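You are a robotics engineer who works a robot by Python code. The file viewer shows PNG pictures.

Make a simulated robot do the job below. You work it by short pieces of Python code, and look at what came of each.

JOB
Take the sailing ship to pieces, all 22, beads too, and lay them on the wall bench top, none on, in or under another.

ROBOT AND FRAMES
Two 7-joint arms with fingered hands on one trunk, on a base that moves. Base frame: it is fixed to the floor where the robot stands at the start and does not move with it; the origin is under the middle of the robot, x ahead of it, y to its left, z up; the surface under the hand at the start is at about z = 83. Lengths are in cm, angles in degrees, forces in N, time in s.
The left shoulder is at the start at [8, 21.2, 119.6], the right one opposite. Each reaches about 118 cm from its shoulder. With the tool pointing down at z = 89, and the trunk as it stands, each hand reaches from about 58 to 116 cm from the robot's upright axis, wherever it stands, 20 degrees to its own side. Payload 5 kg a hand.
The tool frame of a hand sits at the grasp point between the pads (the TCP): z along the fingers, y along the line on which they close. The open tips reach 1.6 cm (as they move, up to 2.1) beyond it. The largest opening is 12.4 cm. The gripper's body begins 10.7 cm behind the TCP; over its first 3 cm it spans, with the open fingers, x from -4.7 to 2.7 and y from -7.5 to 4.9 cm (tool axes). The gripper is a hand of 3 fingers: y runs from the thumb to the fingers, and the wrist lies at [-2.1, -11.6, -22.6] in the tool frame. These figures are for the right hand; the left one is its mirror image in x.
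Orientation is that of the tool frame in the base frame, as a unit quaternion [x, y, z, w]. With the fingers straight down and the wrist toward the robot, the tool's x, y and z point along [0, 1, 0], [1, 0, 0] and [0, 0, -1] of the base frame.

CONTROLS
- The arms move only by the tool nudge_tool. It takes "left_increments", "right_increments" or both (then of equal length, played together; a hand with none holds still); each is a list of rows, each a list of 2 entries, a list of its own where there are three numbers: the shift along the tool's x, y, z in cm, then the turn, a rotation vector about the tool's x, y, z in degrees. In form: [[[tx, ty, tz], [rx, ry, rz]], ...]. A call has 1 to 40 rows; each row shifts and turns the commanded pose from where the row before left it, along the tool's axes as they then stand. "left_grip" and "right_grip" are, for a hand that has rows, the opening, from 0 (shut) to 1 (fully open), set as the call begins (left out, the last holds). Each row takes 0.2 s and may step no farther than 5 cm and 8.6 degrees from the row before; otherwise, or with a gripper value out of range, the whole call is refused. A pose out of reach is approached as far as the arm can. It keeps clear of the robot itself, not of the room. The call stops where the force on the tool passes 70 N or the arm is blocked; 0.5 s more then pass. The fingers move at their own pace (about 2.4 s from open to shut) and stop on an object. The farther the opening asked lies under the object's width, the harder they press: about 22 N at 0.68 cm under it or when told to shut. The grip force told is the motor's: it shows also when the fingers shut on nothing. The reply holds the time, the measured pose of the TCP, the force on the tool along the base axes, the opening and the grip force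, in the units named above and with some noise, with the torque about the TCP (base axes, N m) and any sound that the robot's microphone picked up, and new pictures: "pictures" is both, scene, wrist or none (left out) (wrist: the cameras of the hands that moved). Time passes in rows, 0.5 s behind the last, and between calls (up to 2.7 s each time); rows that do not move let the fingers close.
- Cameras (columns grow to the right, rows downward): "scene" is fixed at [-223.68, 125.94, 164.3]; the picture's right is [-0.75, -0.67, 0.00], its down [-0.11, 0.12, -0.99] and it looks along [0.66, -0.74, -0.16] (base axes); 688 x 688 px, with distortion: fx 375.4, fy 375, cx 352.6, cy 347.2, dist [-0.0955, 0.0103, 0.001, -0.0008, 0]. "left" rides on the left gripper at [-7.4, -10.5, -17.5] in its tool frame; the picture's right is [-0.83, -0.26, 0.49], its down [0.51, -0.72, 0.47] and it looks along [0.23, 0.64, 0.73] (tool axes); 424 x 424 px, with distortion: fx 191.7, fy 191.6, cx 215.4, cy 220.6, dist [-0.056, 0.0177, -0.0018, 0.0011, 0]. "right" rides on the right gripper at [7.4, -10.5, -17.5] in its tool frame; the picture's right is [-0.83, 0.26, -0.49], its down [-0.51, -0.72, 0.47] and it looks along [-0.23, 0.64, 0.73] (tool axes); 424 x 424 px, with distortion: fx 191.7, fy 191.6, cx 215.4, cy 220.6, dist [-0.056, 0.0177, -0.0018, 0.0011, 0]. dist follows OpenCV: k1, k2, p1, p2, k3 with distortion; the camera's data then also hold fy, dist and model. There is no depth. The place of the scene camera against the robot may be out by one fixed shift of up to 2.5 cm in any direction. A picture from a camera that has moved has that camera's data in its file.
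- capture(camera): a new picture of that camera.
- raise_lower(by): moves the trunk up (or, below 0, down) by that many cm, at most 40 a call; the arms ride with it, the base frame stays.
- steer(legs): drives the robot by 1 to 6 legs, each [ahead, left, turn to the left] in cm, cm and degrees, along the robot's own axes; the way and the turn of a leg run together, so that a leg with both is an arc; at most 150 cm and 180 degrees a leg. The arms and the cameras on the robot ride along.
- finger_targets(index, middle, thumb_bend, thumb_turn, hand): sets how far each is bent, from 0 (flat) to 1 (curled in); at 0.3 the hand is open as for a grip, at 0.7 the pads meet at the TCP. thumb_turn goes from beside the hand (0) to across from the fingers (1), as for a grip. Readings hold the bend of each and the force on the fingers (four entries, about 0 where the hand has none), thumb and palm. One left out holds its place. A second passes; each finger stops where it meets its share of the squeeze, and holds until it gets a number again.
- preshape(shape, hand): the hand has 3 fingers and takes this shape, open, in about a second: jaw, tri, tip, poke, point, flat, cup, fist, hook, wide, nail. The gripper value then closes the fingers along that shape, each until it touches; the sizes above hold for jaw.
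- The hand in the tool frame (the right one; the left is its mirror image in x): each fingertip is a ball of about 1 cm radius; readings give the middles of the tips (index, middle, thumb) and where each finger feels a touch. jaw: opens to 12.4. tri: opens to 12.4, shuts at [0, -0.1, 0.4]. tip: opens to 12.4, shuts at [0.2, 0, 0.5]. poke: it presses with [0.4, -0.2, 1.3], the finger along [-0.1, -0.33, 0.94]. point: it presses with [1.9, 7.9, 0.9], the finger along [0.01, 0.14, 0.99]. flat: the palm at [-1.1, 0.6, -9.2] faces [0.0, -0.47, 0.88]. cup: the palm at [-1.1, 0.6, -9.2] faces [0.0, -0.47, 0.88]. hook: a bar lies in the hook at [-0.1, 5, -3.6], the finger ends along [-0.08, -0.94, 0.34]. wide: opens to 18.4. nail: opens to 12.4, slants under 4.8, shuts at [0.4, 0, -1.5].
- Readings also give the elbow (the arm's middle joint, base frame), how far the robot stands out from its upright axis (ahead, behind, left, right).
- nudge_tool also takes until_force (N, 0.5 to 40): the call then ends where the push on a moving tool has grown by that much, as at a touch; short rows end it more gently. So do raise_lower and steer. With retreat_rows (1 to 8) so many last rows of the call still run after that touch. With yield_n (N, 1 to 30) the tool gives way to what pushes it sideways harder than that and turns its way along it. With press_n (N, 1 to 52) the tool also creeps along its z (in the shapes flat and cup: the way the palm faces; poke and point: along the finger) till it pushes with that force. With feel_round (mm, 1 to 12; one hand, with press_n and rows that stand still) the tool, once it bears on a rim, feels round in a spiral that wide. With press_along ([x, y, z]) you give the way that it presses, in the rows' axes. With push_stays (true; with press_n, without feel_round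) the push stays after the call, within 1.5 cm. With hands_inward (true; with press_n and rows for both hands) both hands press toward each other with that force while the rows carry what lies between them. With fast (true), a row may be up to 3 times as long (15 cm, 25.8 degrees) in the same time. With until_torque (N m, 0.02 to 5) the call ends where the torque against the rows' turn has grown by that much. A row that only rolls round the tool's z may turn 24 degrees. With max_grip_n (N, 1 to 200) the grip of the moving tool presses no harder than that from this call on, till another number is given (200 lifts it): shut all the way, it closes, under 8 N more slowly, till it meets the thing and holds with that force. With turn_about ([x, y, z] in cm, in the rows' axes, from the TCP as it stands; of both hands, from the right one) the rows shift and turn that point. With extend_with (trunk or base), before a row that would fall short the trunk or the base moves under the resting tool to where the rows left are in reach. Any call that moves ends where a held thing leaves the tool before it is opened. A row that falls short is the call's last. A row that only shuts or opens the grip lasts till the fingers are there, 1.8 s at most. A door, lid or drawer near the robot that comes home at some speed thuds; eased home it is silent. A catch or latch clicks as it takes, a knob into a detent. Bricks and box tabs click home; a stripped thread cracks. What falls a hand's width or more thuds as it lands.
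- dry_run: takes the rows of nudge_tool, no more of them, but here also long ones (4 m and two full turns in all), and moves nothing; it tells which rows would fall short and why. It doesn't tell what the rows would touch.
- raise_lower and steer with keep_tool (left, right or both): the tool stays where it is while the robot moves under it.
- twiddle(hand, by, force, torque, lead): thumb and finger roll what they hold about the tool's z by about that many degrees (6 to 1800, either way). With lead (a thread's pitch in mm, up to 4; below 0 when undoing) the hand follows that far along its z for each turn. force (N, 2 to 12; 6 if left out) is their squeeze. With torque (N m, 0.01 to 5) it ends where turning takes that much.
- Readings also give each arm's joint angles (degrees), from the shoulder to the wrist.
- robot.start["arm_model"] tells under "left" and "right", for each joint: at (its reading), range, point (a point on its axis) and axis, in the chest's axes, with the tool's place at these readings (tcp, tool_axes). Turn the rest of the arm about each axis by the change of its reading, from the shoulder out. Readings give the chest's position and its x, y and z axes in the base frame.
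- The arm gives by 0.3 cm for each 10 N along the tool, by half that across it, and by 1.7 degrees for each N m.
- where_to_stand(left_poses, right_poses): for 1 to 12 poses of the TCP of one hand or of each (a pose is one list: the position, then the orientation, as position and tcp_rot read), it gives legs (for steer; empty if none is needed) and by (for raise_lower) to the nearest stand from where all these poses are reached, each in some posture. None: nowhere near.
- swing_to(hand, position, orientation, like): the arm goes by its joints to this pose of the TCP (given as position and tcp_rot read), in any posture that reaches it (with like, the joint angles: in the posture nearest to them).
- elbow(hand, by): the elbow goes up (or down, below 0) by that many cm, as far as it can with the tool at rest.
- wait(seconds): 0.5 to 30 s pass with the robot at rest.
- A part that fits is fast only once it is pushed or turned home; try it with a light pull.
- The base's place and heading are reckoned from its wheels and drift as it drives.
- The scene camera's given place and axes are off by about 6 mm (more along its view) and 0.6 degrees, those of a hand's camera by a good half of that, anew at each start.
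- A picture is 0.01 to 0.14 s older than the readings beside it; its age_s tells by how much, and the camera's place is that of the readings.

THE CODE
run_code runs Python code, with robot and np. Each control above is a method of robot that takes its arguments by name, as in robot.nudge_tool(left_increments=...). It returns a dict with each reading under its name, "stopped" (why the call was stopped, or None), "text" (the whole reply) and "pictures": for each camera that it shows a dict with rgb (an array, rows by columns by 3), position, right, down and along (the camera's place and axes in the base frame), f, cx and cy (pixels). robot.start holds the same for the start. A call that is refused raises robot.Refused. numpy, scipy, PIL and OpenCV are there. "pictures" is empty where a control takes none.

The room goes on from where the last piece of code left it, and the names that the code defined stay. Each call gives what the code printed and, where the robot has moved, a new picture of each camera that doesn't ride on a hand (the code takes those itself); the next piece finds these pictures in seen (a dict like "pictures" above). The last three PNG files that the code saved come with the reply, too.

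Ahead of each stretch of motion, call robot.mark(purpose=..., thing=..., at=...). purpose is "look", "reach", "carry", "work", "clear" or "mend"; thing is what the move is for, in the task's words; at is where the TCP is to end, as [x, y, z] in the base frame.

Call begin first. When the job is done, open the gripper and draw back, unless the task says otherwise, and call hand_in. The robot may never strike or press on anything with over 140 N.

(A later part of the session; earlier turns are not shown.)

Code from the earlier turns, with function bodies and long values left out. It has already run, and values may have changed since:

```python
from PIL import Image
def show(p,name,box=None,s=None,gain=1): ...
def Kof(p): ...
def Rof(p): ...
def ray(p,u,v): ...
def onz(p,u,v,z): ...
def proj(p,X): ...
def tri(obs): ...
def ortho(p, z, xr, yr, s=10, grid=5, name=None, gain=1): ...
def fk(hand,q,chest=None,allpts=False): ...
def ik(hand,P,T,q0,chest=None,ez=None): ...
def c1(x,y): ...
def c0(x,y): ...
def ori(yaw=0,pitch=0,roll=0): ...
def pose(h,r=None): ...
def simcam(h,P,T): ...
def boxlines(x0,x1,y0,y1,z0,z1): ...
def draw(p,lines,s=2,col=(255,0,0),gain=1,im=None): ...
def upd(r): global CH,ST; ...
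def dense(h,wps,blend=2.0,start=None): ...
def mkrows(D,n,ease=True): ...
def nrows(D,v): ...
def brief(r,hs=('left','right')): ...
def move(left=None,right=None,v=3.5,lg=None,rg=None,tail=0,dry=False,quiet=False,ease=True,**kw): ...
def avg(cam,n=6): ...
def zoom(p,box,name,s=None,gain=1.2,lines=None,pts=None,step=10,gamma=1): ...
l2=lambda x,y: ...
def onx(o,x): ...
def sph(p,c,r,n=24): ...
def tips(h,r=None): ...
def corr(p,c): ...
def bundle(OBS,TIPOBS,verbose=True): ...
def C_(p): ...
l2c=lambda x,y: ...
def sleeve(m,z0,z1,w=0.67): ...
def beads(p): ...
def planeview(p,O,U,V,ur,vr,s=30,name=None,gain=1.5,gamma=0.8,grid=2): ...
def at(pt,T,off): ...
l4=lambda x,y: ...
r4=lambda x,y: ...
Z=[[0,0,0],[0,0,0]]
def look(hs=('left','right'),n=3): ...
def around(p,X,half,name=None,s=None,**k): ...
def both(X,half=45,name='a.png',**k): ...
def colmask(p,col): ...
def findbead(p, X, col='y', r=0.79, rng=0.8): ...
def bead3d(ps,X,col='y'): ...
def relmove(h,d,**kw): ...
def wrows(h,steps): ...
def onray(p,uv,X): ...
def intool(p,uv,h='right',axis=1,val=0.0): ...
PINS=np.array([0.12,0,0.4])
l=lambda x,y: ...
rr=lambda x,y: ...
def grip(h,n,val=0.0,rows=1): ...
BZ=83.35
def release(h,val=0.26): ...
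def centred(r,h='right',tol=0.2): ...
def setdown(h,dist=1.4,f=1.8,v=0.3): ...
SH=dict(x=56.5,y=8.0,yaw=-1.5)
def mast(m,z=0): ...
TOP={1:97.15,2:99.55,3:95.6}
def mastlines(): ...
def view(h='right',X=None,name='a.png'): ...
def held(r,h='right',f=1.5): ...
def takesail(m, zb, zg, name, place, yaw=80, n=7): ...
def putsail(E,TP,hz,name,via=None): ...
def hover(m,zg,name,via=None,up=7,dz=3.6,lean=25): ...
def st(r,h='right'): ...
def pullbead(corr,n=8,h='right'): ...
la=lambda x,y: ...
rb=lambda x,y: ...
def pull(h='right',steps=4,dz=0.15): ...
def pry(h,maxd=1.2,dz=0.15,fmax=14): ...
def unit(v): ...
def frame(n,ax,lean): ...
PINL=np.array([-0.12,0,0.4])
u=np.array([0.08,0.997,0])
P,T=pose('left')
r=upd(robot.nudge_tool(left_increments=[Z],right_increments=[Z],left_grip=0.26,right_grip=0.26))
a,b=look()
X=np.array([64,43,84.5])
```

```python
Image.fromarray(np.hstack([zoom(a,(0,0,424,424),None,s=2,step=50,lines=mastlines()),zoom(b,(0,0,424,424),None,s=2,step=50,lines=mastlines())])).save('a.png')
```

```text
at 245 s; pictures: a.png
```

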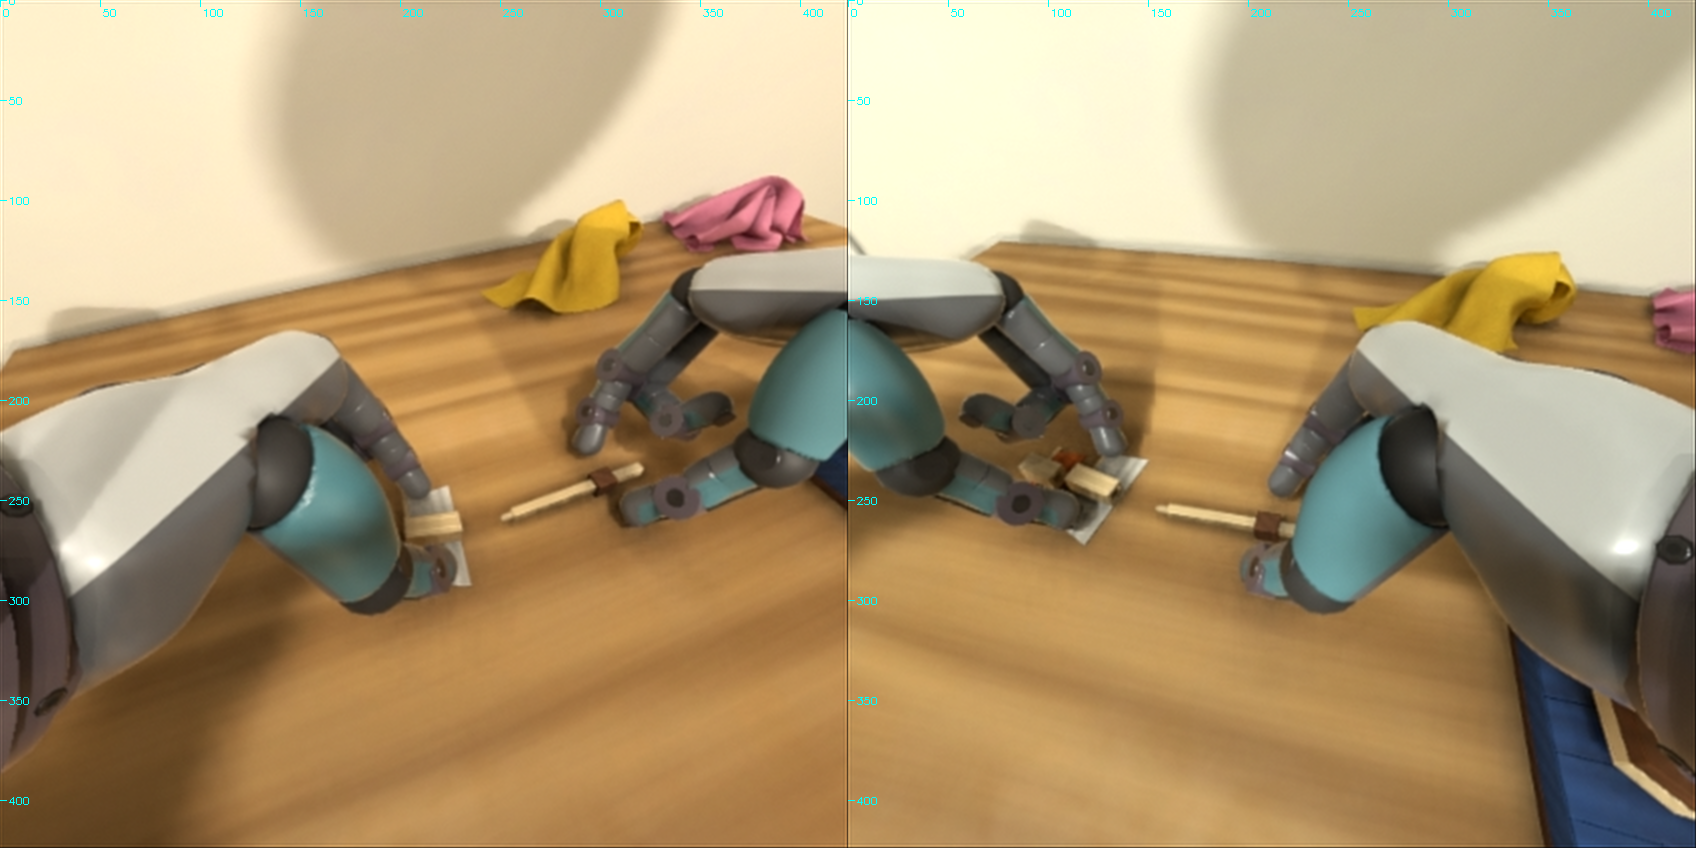

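```python
TS=ori(89,0,35);G=mast(2,92.4)
Pl,Tl=pose('left');Pr,Tr=pose('right')
robot.mark(purpose="reach",thing="red sail of the main mast",at=list(map(float,G)))
RW=[(Pr+[0,-0.5,6],None,3),([68,20,98],ori(45,0,33),5),at(G+[5.5,0,3.5],TS,PINS)]
LWb=[(Pl+[0,0,6],None,3),([56.5,29,96],ori(0,0,-20))]
r=move(left=LWb,right=RW,v=3.6)
a,b=look()
ex=np.array([mast('g1',89.45),mast('g2',91.0)])
Image.fromarray(np.hstack([around(a,mast(2,91),70,s=6,lines=mastlines()[:2],pts=ex)[:840],around(b,mast(2,91),84,s=5,lines=mastlines()[:2],pts=ex)[:840]])).save('a.png')
```

```text
left pos [56.47, 29.06, 96.12] F [0.3, 0.7, -0.3] M [-0.02, -0.01, 0.02] gap 3.27 gf 0.0 ff [0.0, 0.0, 0.0, 0.0, 0.0, 0.0] elb [21.82, 75.39, 107.24]
right pos [62.63, 8.11, 96.05] F [-0.3, -0.3, 0.0] M [-0.03, 0.02, -0.01] gap 3.15 gf 0.1 ff [0.1, 0.0, 0.0, 0.1, 0.1, 0.0] elb [34.5, -16.55, 110.38]
{"left joints allow a turn about the tool's z of": [220.0, -110.0], "right joints allow a turn about the tool's z of": [180.0, -20.0]}
at 249 s; pictures: scene, a.png
```

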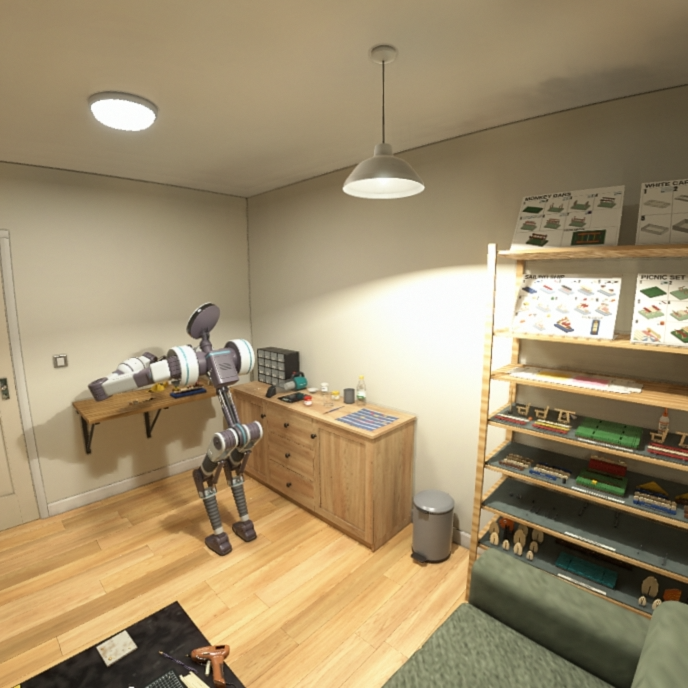

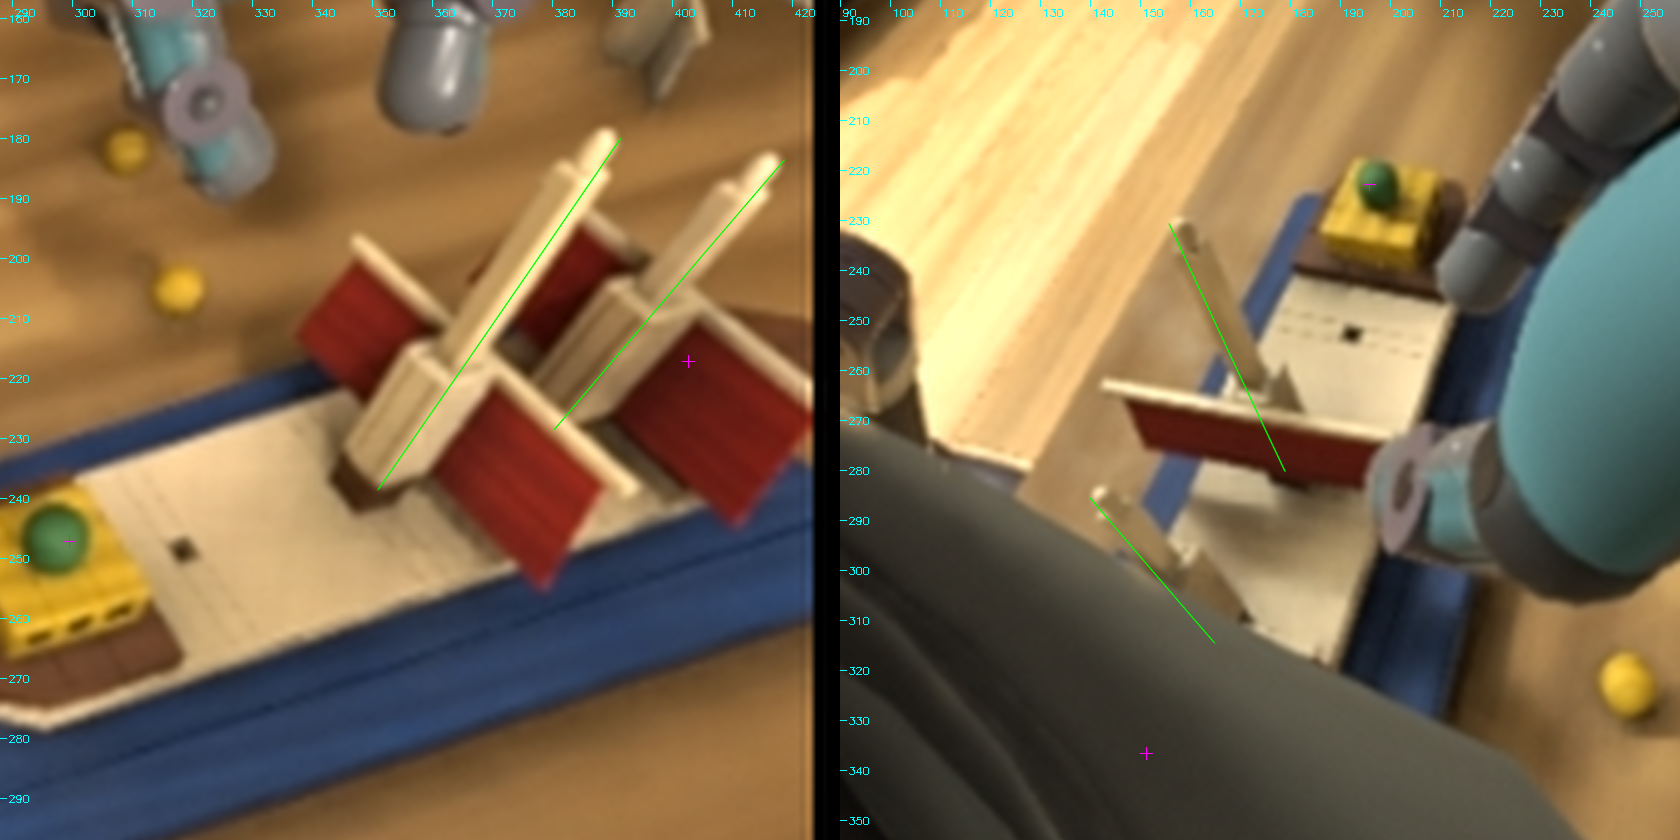

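```python
for n,o in dict(main=[(388.5,180),(158,230.8)],fore=[(416,184.5),(142,284.5)],g2=[(297.3,246.7),(197.5,223)],sock=[(318.5,248.5),(192.3,252.6)],yardnear=[(393.5,238.5),(143,262.8)]).items():
    print(n,tri([(a,*o[0]),(b,*o[1])]))
print(onz(a,347.5,197,93.2),onz(a,393.5,238.5,93.2),onz(b,143,262.8,93.2),onz(b,197,273.8,93.2))
print('fore yard',onz(a,385.5,191.5,93.2),onz(a,422,221,93.2))
```

```text
main (array([56.88,  8.32, 99.44]), [array([0.1, 0. ]), array([ 0., -0.])])
fore (array([56.69,  3.39, 97.02]), [array([-0.1, -0. ]), array([-0.1,  0. ])])
g2 (array([57.09, 17.37, 90.83]), [array([0., 0.]), array([ 0., -0.])])
sock (array([57.03, 13.38, 87.88]), [array([0., 0.]), array([ 0., -0.])])
yardnear (array([52.99,  7.46, 93.01]), [array([-0.3, -0.1]), array([-0.2,  0. ])])
[60.67  7.82 93.2 ] [52.91  7.61 93.2 ] [53.14  7.38 93.2 ] [60.52  7.43 93.2 ]
fore yard [59.48  2.65 93.2 ] [53.73  2.84 93.2 ]
at 249 s; pictures: none, as the robot has not moved
```

```python
SH.update(x=56.87,y=8.35,yaw=-1.6);TOP[2]=99.5;TOP[1]=97.1
TS=ori(90,0,35);G=np.array([56.87,8.22,92.3])
r=move(right=[at(G,TS,PINS)],v=1.6,until_force=4,rg=0.23)
if not r['stopped']:
    r=grip('right',7)
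    if not held(r): r=upd(robot.nudge_tool(right_increments=[Z]*3));brief(r,['right'])
    if held(r):
        robot.mark(purpose="carry",thing="red sail of the main mast",at=[61,-11,86.7])
        P,T=pose('right');r=move(right=[(P+[0,0,1.8],None)],v=0.9,until_force=5)
a,b=look()
Image.fromarray(np.hstack([around(a,mast(2,93),56,s=7,lines=mastlines()[:2])[:770],around(b,mast(2,93),56,s=7,lines=mastlines()[:2])[:770]])).save('a.png')
```

```text
right pos [57.17, 8.13, 92.68] F [-0.4, -0.3, 1.0] M [0.02, 0.03, -0.04] gap 2.79 gf 0.0 ff [0.1, 0.0, 0.0, 0.1, 0.1, 0.0] elb [31.5, -21.69, 107.1]
{"right joints allow a turn about the tool's z of": [190.0, -30.0]}
right pos [57.15, 8.13, 92.66] F [-0.6, 0.5, 0.3] M [-0.02, 0.02, 0.01] gap 0.89 gf 6.7 ff [4.9, 0.0, 0.1, 0.1, 5.0, 0.0] elb [31.5, -21.69, 107.1]
{'left_mean force': [-0.04, -0.03, -0.21], 'right_mean force': [-0.23, 0.14, 0.05], 'right_touch': [[0.21, 0.71, 0.36], None, [0.11, -0.68, 0.25]], "right joints allow a turn about the tool's z of": [190.0, -30.0]}
[[0.32, 1.25, 0.48], [-1.26, -0.4, -6.29], [-0.04, -1.26, 0.28]]
right pos [57.05, 8.2, 94.42] F [-0.2, -0.3, -0.7] M [-0.01, -0.01, 0.01] gap 0.89 gf 7.3 ff [4.2, 0.1, 0.0, 0.0, 4.2, 0.0] elb [31.71, -21.8, 108.33]
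{'right_touch': [[0.37, 0.72, 0.4], None, [0.07, -0.66, 0.28]], "right joints allow a turn about the tool's z of": [190.0, -30.0]}
at 255 s; pictures: scene, a.png
```

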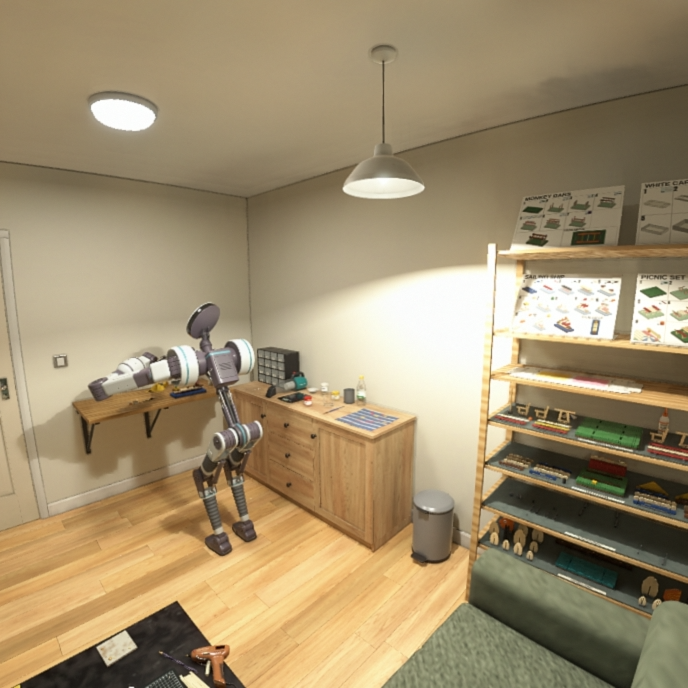

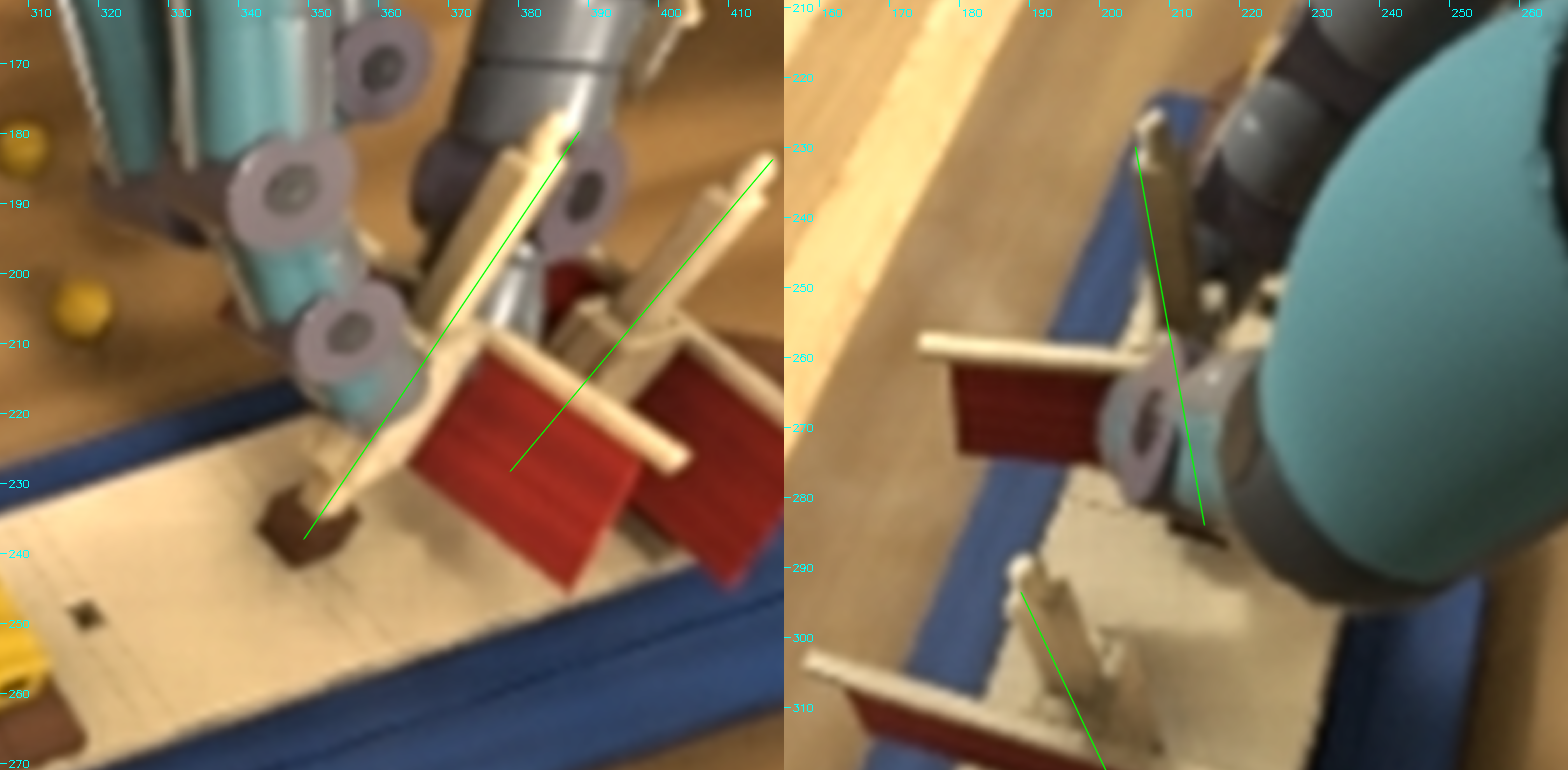

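```python
P,T=pose('right');r=move(right=[(P+[0,0.05,9.5],None)],v=1.6,until_force=4)
a,b=look()
Image.fromarray(np.hstack([around(a,mast(2,95),70,s=5,lines=mastlines()[:2])[:700],around(b,mast(2,97),70,s=5,lines=mastlines()[:2])[:700]])).save('a.png')
```

```text
right pos [57.07, 8.27, 103.95] F [0.3, 0.4, 0.2] M [-0.02, 0.01, -0.01] gap 0.89 gf 7.4 ff [4.1, 0.1, 0.1, 0.1, 4.0, 0.1] elb [32.73, -21.61, 112.39]
{'right_touch': [[0.3, 0.58, 0.4], None, [0.07, -0.68, 0.27]], "right joints allow a turn about the tool's z of": [180.0, -30.0]}
at 260 s; pictures: scene, a.png
```

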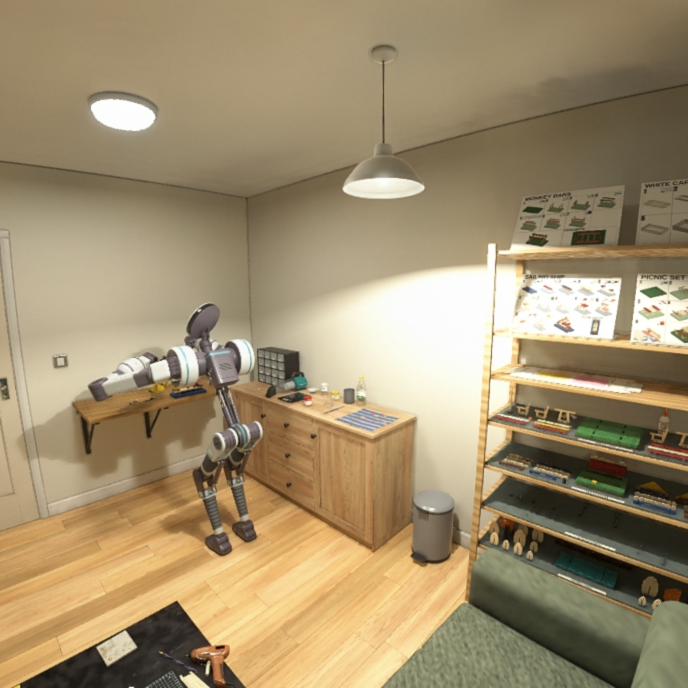

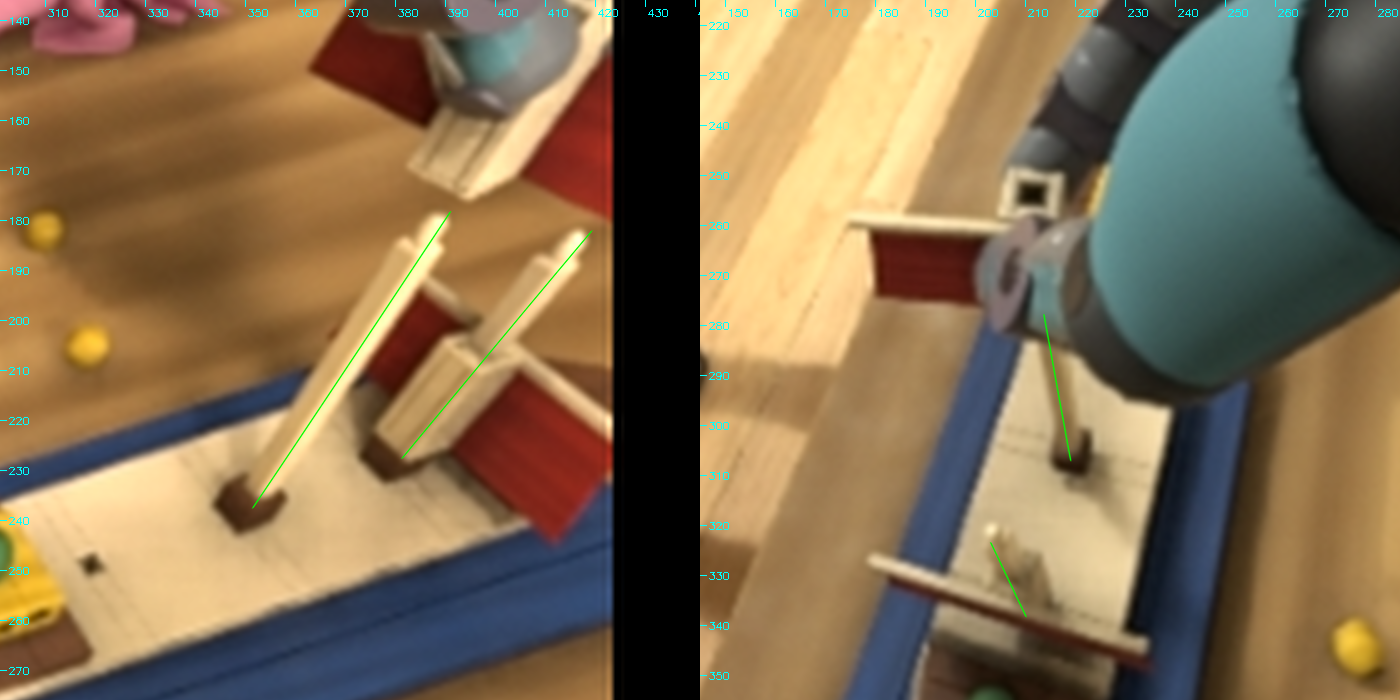

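```python
TP=ori(65,0,35);hz=92.3-89.2;E=np.array([61.5,-11,BZ+hz])
ok=putsail(E,TP,hz,"red sail of the main mast",via=[at([59.5,-3,103],ori(80,0,35),PINS)+(4,)])
b=look(['right'])[0];around(b,E,60,'a.png',s=6);print(ok)
```

```text
right pos [61.85, -11.11, 87.35] F [0.5, -1.0, 0.3] M [0.01, -0.02, 0.01] gap 0.88 gf 7.0 ff [4.1, 0.0, 0.0, 0.1, 4.2, 0.1] elb [26.11, -30.28, 106.9]
{'right_touch': [[0.28, 0.64, 0.43], None, [0.13, -0.75, 0.31]], "right joints allow a turn about the tool's z of": [180.0, -30.0]}
right pos [61.82, -11.11, 86.27] F [0.0, 0.6, 1.1] M [-0.02, -0.01, 0.01] gap 0.89 gf 6.5 ff [4.4, 0.1, 0.1, 0.0, 4.2, 0.0] elb [25.81, -30.08, 106.39]
{'right_touch': [[0.3, 0.71, 0.44], None, [0.08, -0.77, 0.27]], "right joints allow a turn about the tool's z of": [180.0, -30.0]}
True
at 265 s; pictures: scene, a.png
```

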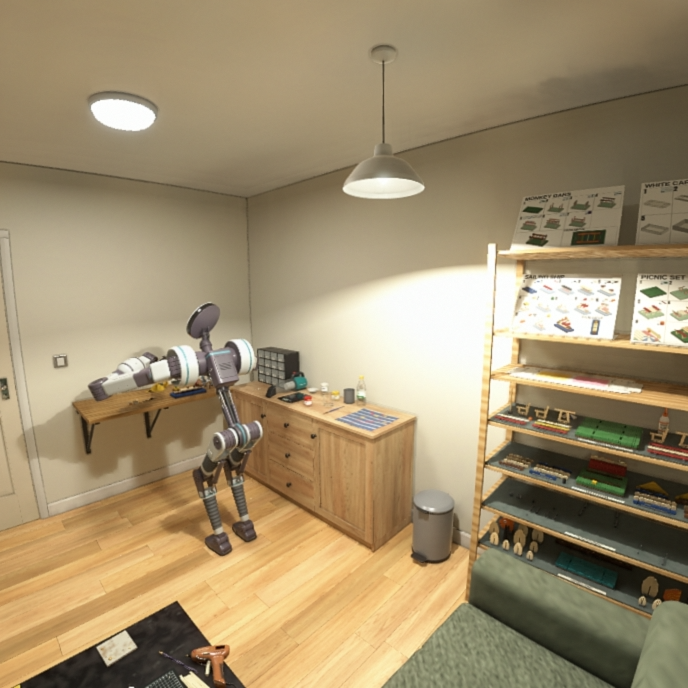

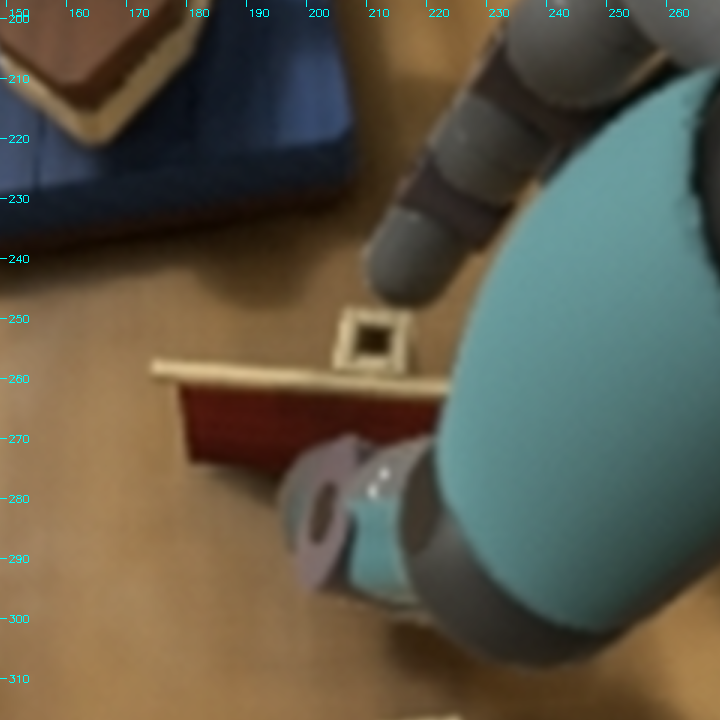

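```python
TS=ori(88.4,0,35);G=np.array([56.73,3.28,92.3])
robot.mark(purpose="reach",thing="red sail of the fore mast",at=list(map(float,G)))
P,T=pose('right')
r=move(right=[(P+[0,0,6],None,3),at(G+[5.5,-1,4],TS,PINS)+(2,),at(G+[2,0,2],TS,PINS)],v=3.2,rg=0.23)
a,b=look()
Image.fromarray(np.hstack([around(a,mast(1,93),56,s=7,lines=mastlines()[:2])[:770],around(b,mast(1,93),56,s=7,lines=mastlines()[:2])[:770]])).save('a.png')
```

```text
right pos [59.0, 3.22, 94.54] F [0.3, -0.5, -0.1] M [0.02, 0.03, -0.02] gap 3.1 gf 0.0 ff [0.0, 0.0, 0.1, 0.1, 0.0, 0.0] elb [31.53, -22.99, 108.89]
{"right joints allow a turn about the tool's z of": [190.0, -20.0]}
at 267 s; pictures: scene, a.png
```

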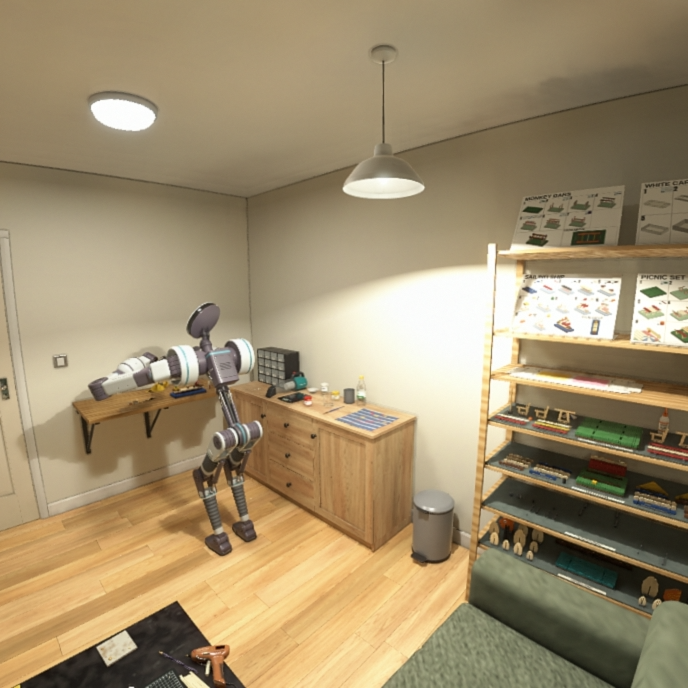

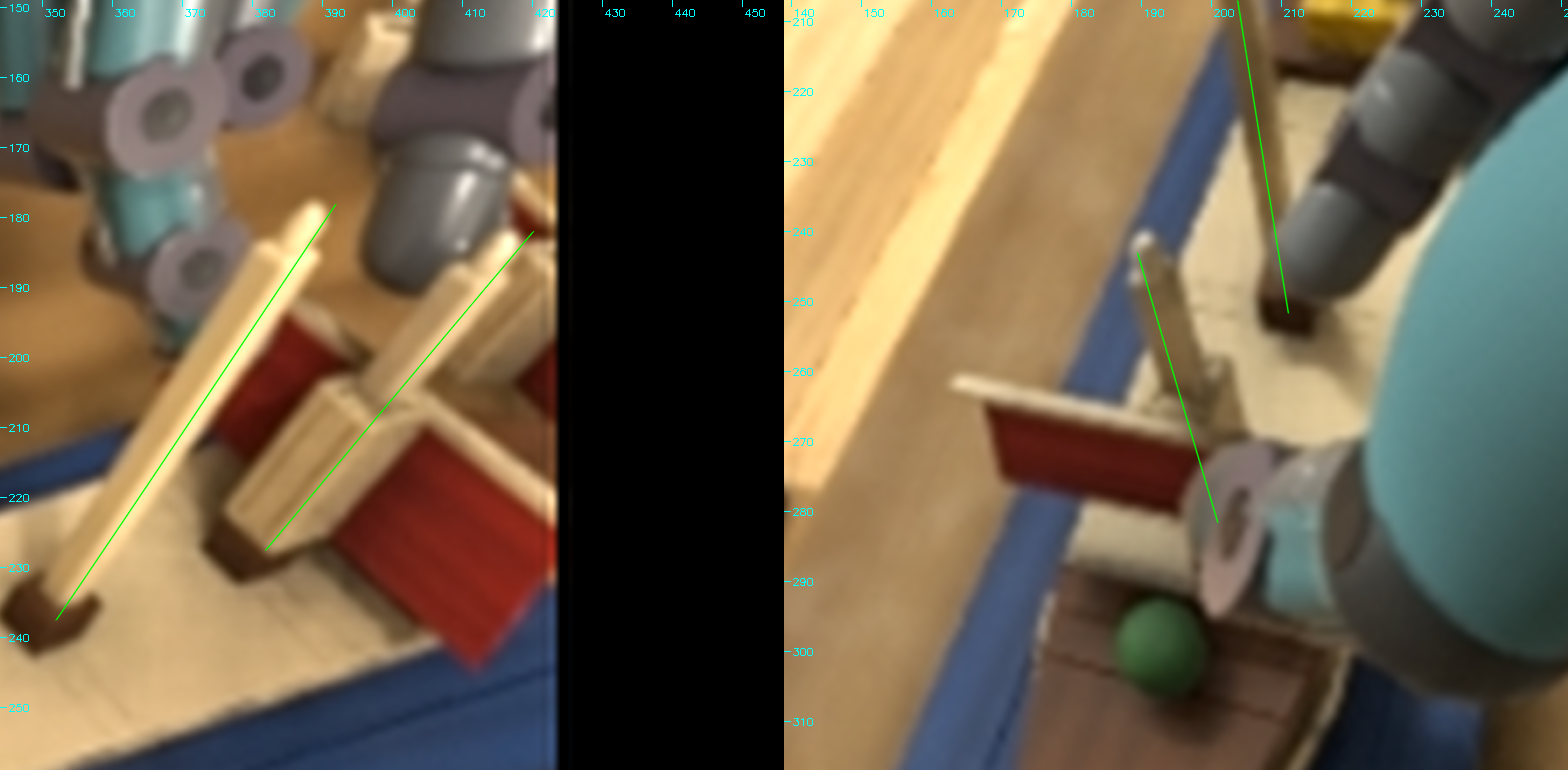

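```python
print(tri([(a,416.7,183.3),(b,190.3,241.3)]))
G=np.array([56.77,3.47,92.3])
r=move(right=[at(G,TS,PINS)],v=1.3,until_force=4)
if not r['stopped']:
    r=grip('right',7)
    if not held(r): r=upd(robot.nudge_tool(right_increments=[Z]*3));brief(r,['right'])
    if held(r):
        robot.mark(purpose="carry",thing="red sail of the fore mast",at=[51,-11,86.7])
        P,T=pose('right');r=move(right=[(P+[0,0,1.8],None)],v=0.9,until_force=5)
a,b=look()
Image.fromarray(np.hstack([around(a,mast(1,93),56,s=7,lines=mastlines()[:2])[:770],around(b,mast(1,93),56,s=7,lines=mastlines()[:2])[:770]])).save('a.png')
```

```text
(array([56.74,  3.66, 97.  ]), [array([0.4, 0.1]), array([ 0.4, -0.1])])
right pos [57.18, 3.48, 92.6] F [-0.1, -0.5, 0.5] M [0.0, 0.03, 0.01] gap 3.1 gf 0.1 ff [0.0, 0.1, 0.0, 0.0, 0.0, 0.0] elb [30.0, -24.32, 107.57]
{"right joints allow a turn about the tool's z of": [200.0, -30.0]}
right pos [57.18, 3.34, 92.63] F [-0.3, 0.0, -1.2] M [0.0, 0.04, 0.02] gap 0.58 gf 6.9 ff [5.4, 0.0, 0.0, 0.1, 5.4, 0.0] elb [30.0, -24.32, 107.57]
{'left_mean force': [-0.09, 0.01, 0.0], 'right_mean force': [-0.02, -0.32, -0.07], 'right_touch': [[0.25, 0.76, 0.47], None, [0.08, -0.74, 0.33]], "right joints allow a turn about the tool's z of": [200.0, -30.0]}
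[[0.39, 1.09, 0.55], [-1.2, -0.49, -6.41], [-0.01, -1.29, 0.26]]
right pos [57.19, 3.48, 94.42] F [-0.3, -0.3, 0.0] M [0.02, 0.0, -0.01] gap 0.59 gf 6.9 ff [5.3, 0.1, 0.0, 0.1, 5.2, 0.1] elb [29.93, -24.73, 108.41]
{'right_touch': [[0.35, 0.6, 0.59], None, [0.1, -0.72, 0.38]], "right joints allow a turn about the tool's z of": [190.0, -30.0]}
at 272 s; pictures: scene, a.png
```

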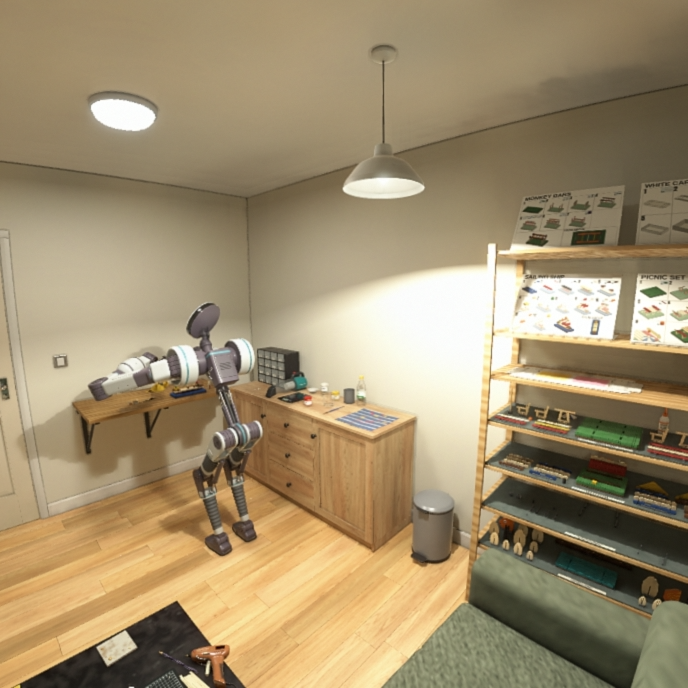

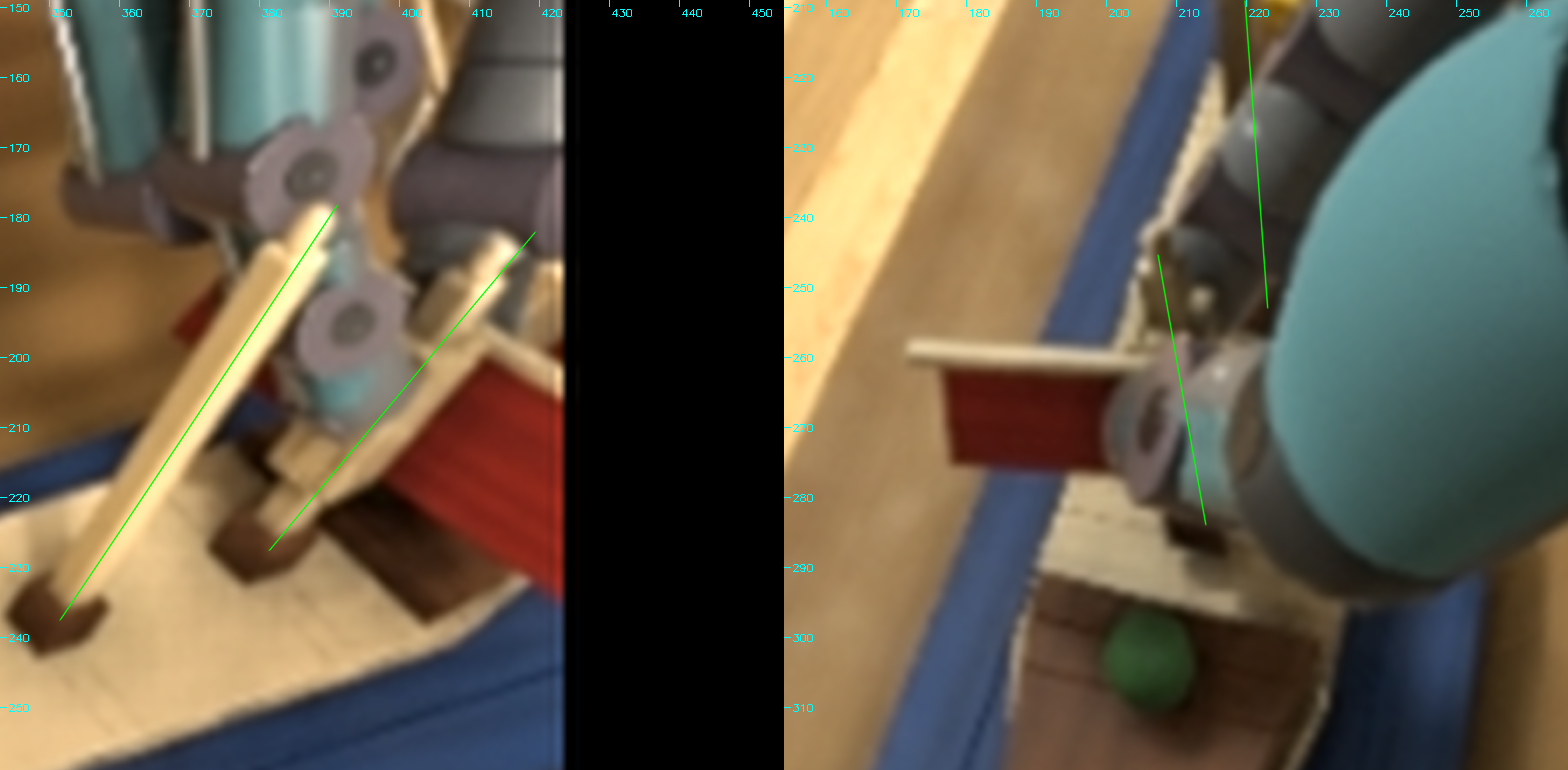

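```python
P,T=pose('right');r=move(right=[(P+[0,0,7.1],None)],v=1.6,until_force=4)
a=look(['left'])[0];i1=around(a,mast(1,93),56,s=7,lines=mastlines()[:2])[:770]
def sim(p,q,box):
    x0,y0,x1,y1=box;return np.abs(p['rgb'][y0:y1,x0:x1]-q['rgb'][y0:y1,x0:x1]).mean()
c=a['rgb'][228:232,375:381].mean((0,1));print('collar colour',c)
ok=False
if held(r) and c[0]<110:
    TP=ori(65,0,35);E=np.array([51,-11,BZ+hz])
    ok=putsail(E,TP,hz,"red sail of the fore mast",via=[at([53.5,-6,100],ori(76,0,35),PINS)+(4,)])
b=look(['right'])[0];Image.fromarray(np.hstack([i1,zoom(b,(150,190,260,300),None,s=7)])).save('a.png');print(ok)
```

```text
right pos [57.28, 3.39, 101.41] F [0.2, -0.8, -0.3] M [0.01, 0.02, 0.0] gap 0.54 gf 7.0 ff [5.3, 0.1, 0.0, 0.0, 5.3, 0.1] elb [30.89, -24.87, 111.57]
{'right_touch': [[0.27, 0.69, 0.44], None, [0.12, -0.65, 0.37]], "right joints allow a turn about the tool's z of": [190.0, -30.0]}
collar colour [64.87 43.04 23.89]
right pos [51.14, -11.05, 87.31] F [-0.1, -0.6, 0.4] M [0.06, -0.02, -0.02] gap 0.54 gf 7.1 ff [5.3, 0.1, 0.0, 0.1, 5.2, 0.0] elb [16.72, -38.71, 106.17]
{'right_touch': [[0.32, 0.7, 0.43], None, [0.09, -0.66, 0.29]], "right joints allow a turn about the tool's z of": [210.0, -50.0]}
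STOPPED: stopped in row 4 (right hand): the force on the tool changed by as much as was asked; the commanded pose now lies on the row's line, as far along as the tool got
right pos [51.17, -11.11, 86.26] F [0.1, 0.0, 1.3] M [-0.01, 0.0, 0.0] gap 0.55 gf 7.2 ff [5.6, 0.1, 0.1, 0.0, 5.9, 0.1] elb [16.99, -38.44, 105.96]
{'right_touch': [[0.3, 0.73, 0.5], None, [0.16, -0.66, 0.28]], "right joints allow a turn about the tool's z of": [210.0, -50.0], 'stopped in row 4 (right hand)': "the force on the tool changed by as much as was asked; the commanded pose now lies on the row's line, as far along as the tool got"}
True
at 281 s; pictures: scene, a.png
```

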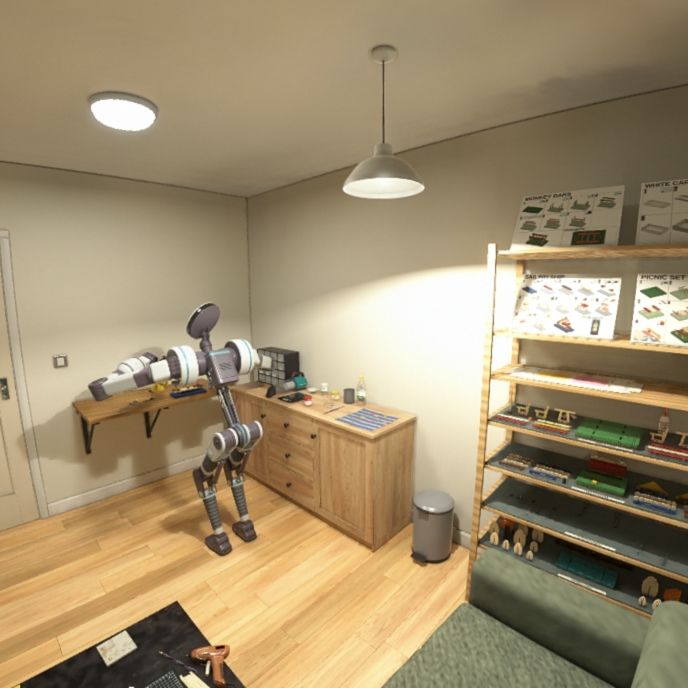

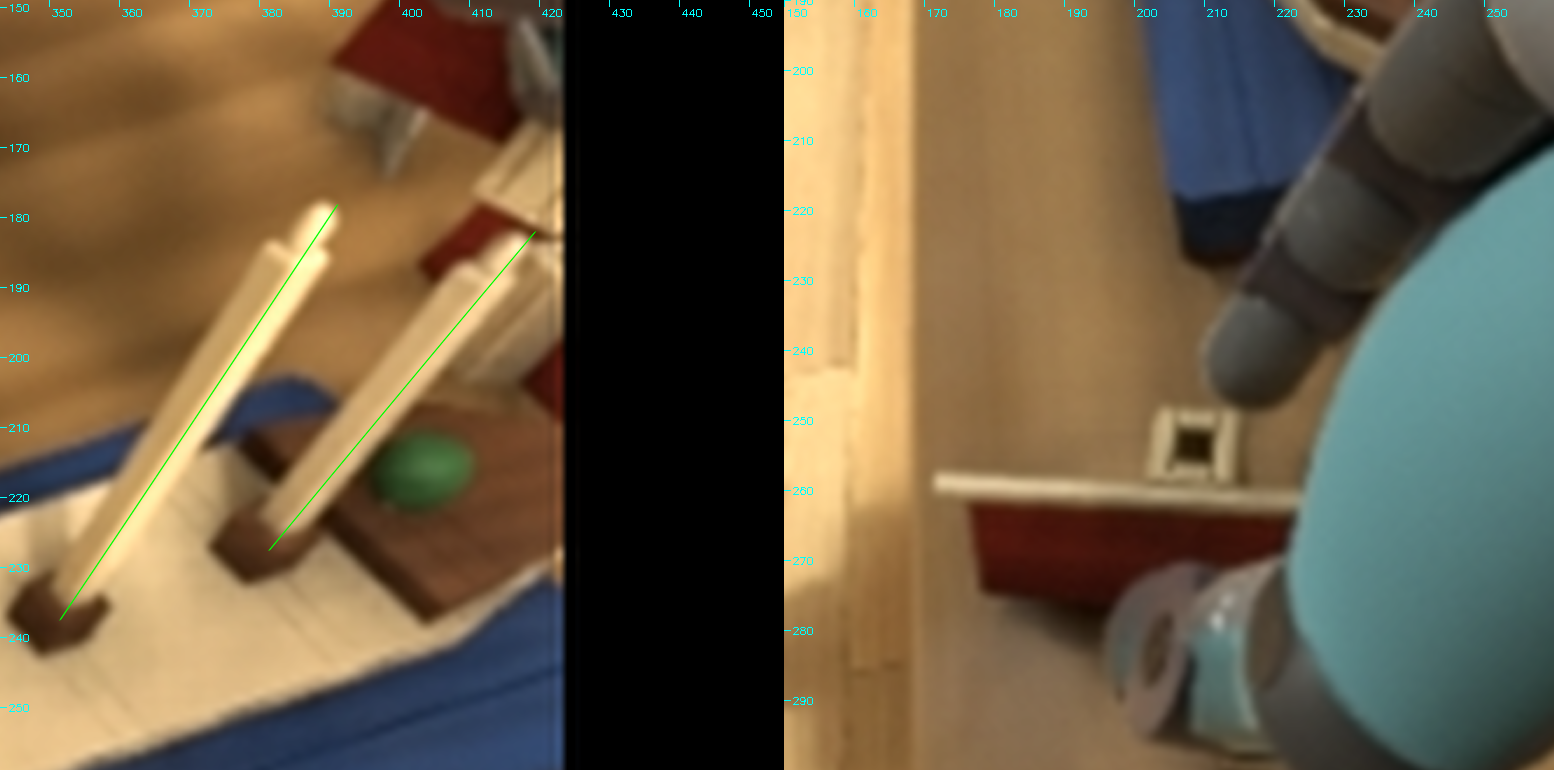

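```python
TR=ori(-1.6,0,62);TL=ori(-1.6,0,-62)
GR=np.array([56.75,3.47,92.5]);GL=np.array([56.88,8.45,93.5])
Pl,Tl=pose('left');Pr,Tr=pose('right')
RW=[(Pr+[0,0,6],None,3),at(GR+[0,-3.5,1],TR,PINS)]
LWb=[at(GL+[0,3.5,1.5],TL,PINL)]
TRe=ori(0,0,-22);TLe=ori(-10,0,22)
ER=np.array([70.5,-4.5,84.75]);EL=np.array([73.5,33,84.75])
move(left=LWb+[at(GL,TL,PINL),at(GL+[0,0,5],TL,PINL),at(EL,TLe,PINL)],right=RW+[at(GR,TR,PINS),at(GR+[0,0,5],TR,PINS),at(ER,TRe,PINS)],dry=True,v=4.5)
```

```text
23 every row is in reach
left fingertips at the last pose, as now bent (base frame): [[76.1, 32.5, 84.7], [72.9, 32.1, 91.0], [70.9, 33.5, 84.9]]
right fingertips at the last pose, as now bent (base frame): [[73.2, -4.4, 84.8], [70.2, -3.3, 91.1], [68.0, -4.5, 85.0]]
at 281 s; pictures: scene
```

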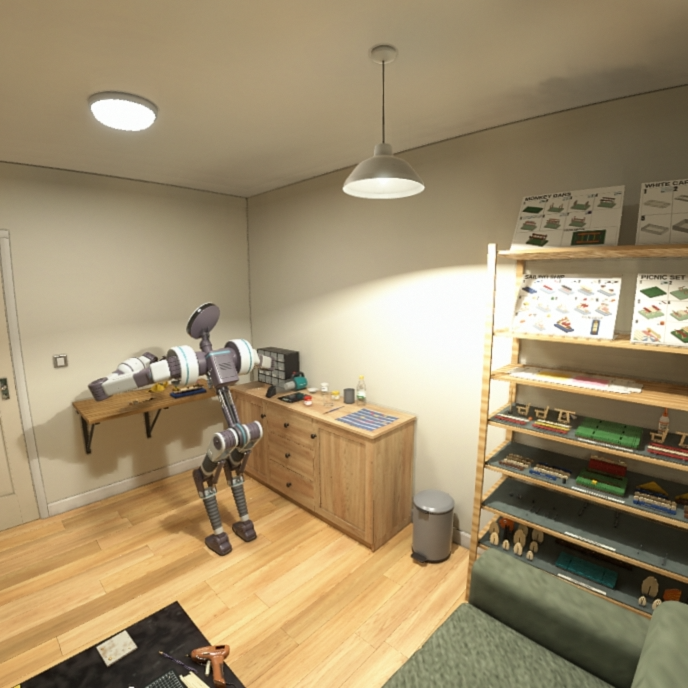

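```python
robot.mark(purpose="reach",thing="fore mast and main mast",at=list(map(float,GR)))
r=move(left=LWb,right=RW,v=3.2)
a,b=look()
SH.update(x=56.88,y=8.45)
Image.fromarray(np.hstack([around(a,mast(2,93)+[0,-2,0],70,s=6,lines=mastlines()[:2])[:840],around(b,mast(1,93)+[0,2,0],70,s=6,lines=mastlines()[:2])[:840]])).save('a.png')
```

```text
left pos [56.92, 12.4, 95.01] F [0.3, -0.2, -0.5] M [0.0, 0.02, -0.02] gap 3.22 gf 0.0 ff [0.0, 0.0, 0.0, 0.1, 0.1, 0.0] elb [20.65, 68.75, 94.44]
right pos [56.8, -0.32, 93.69] F [0.2, 0.4, -0.6] M [0.0, 0.0, -0.04] gap 3.17 gf 0.0 ff [0.1, 0.1, 0.0, 0.0, 0.0, 0.1] elb [7.89, -44.45, 109.71]
{"left joints allow a turn about the tool's z of": [30.0, -120.0], "right joints allow a turn about the tool's z of": [0.0, 0.0]}
at 284 s; pictures: scene, a.png
```

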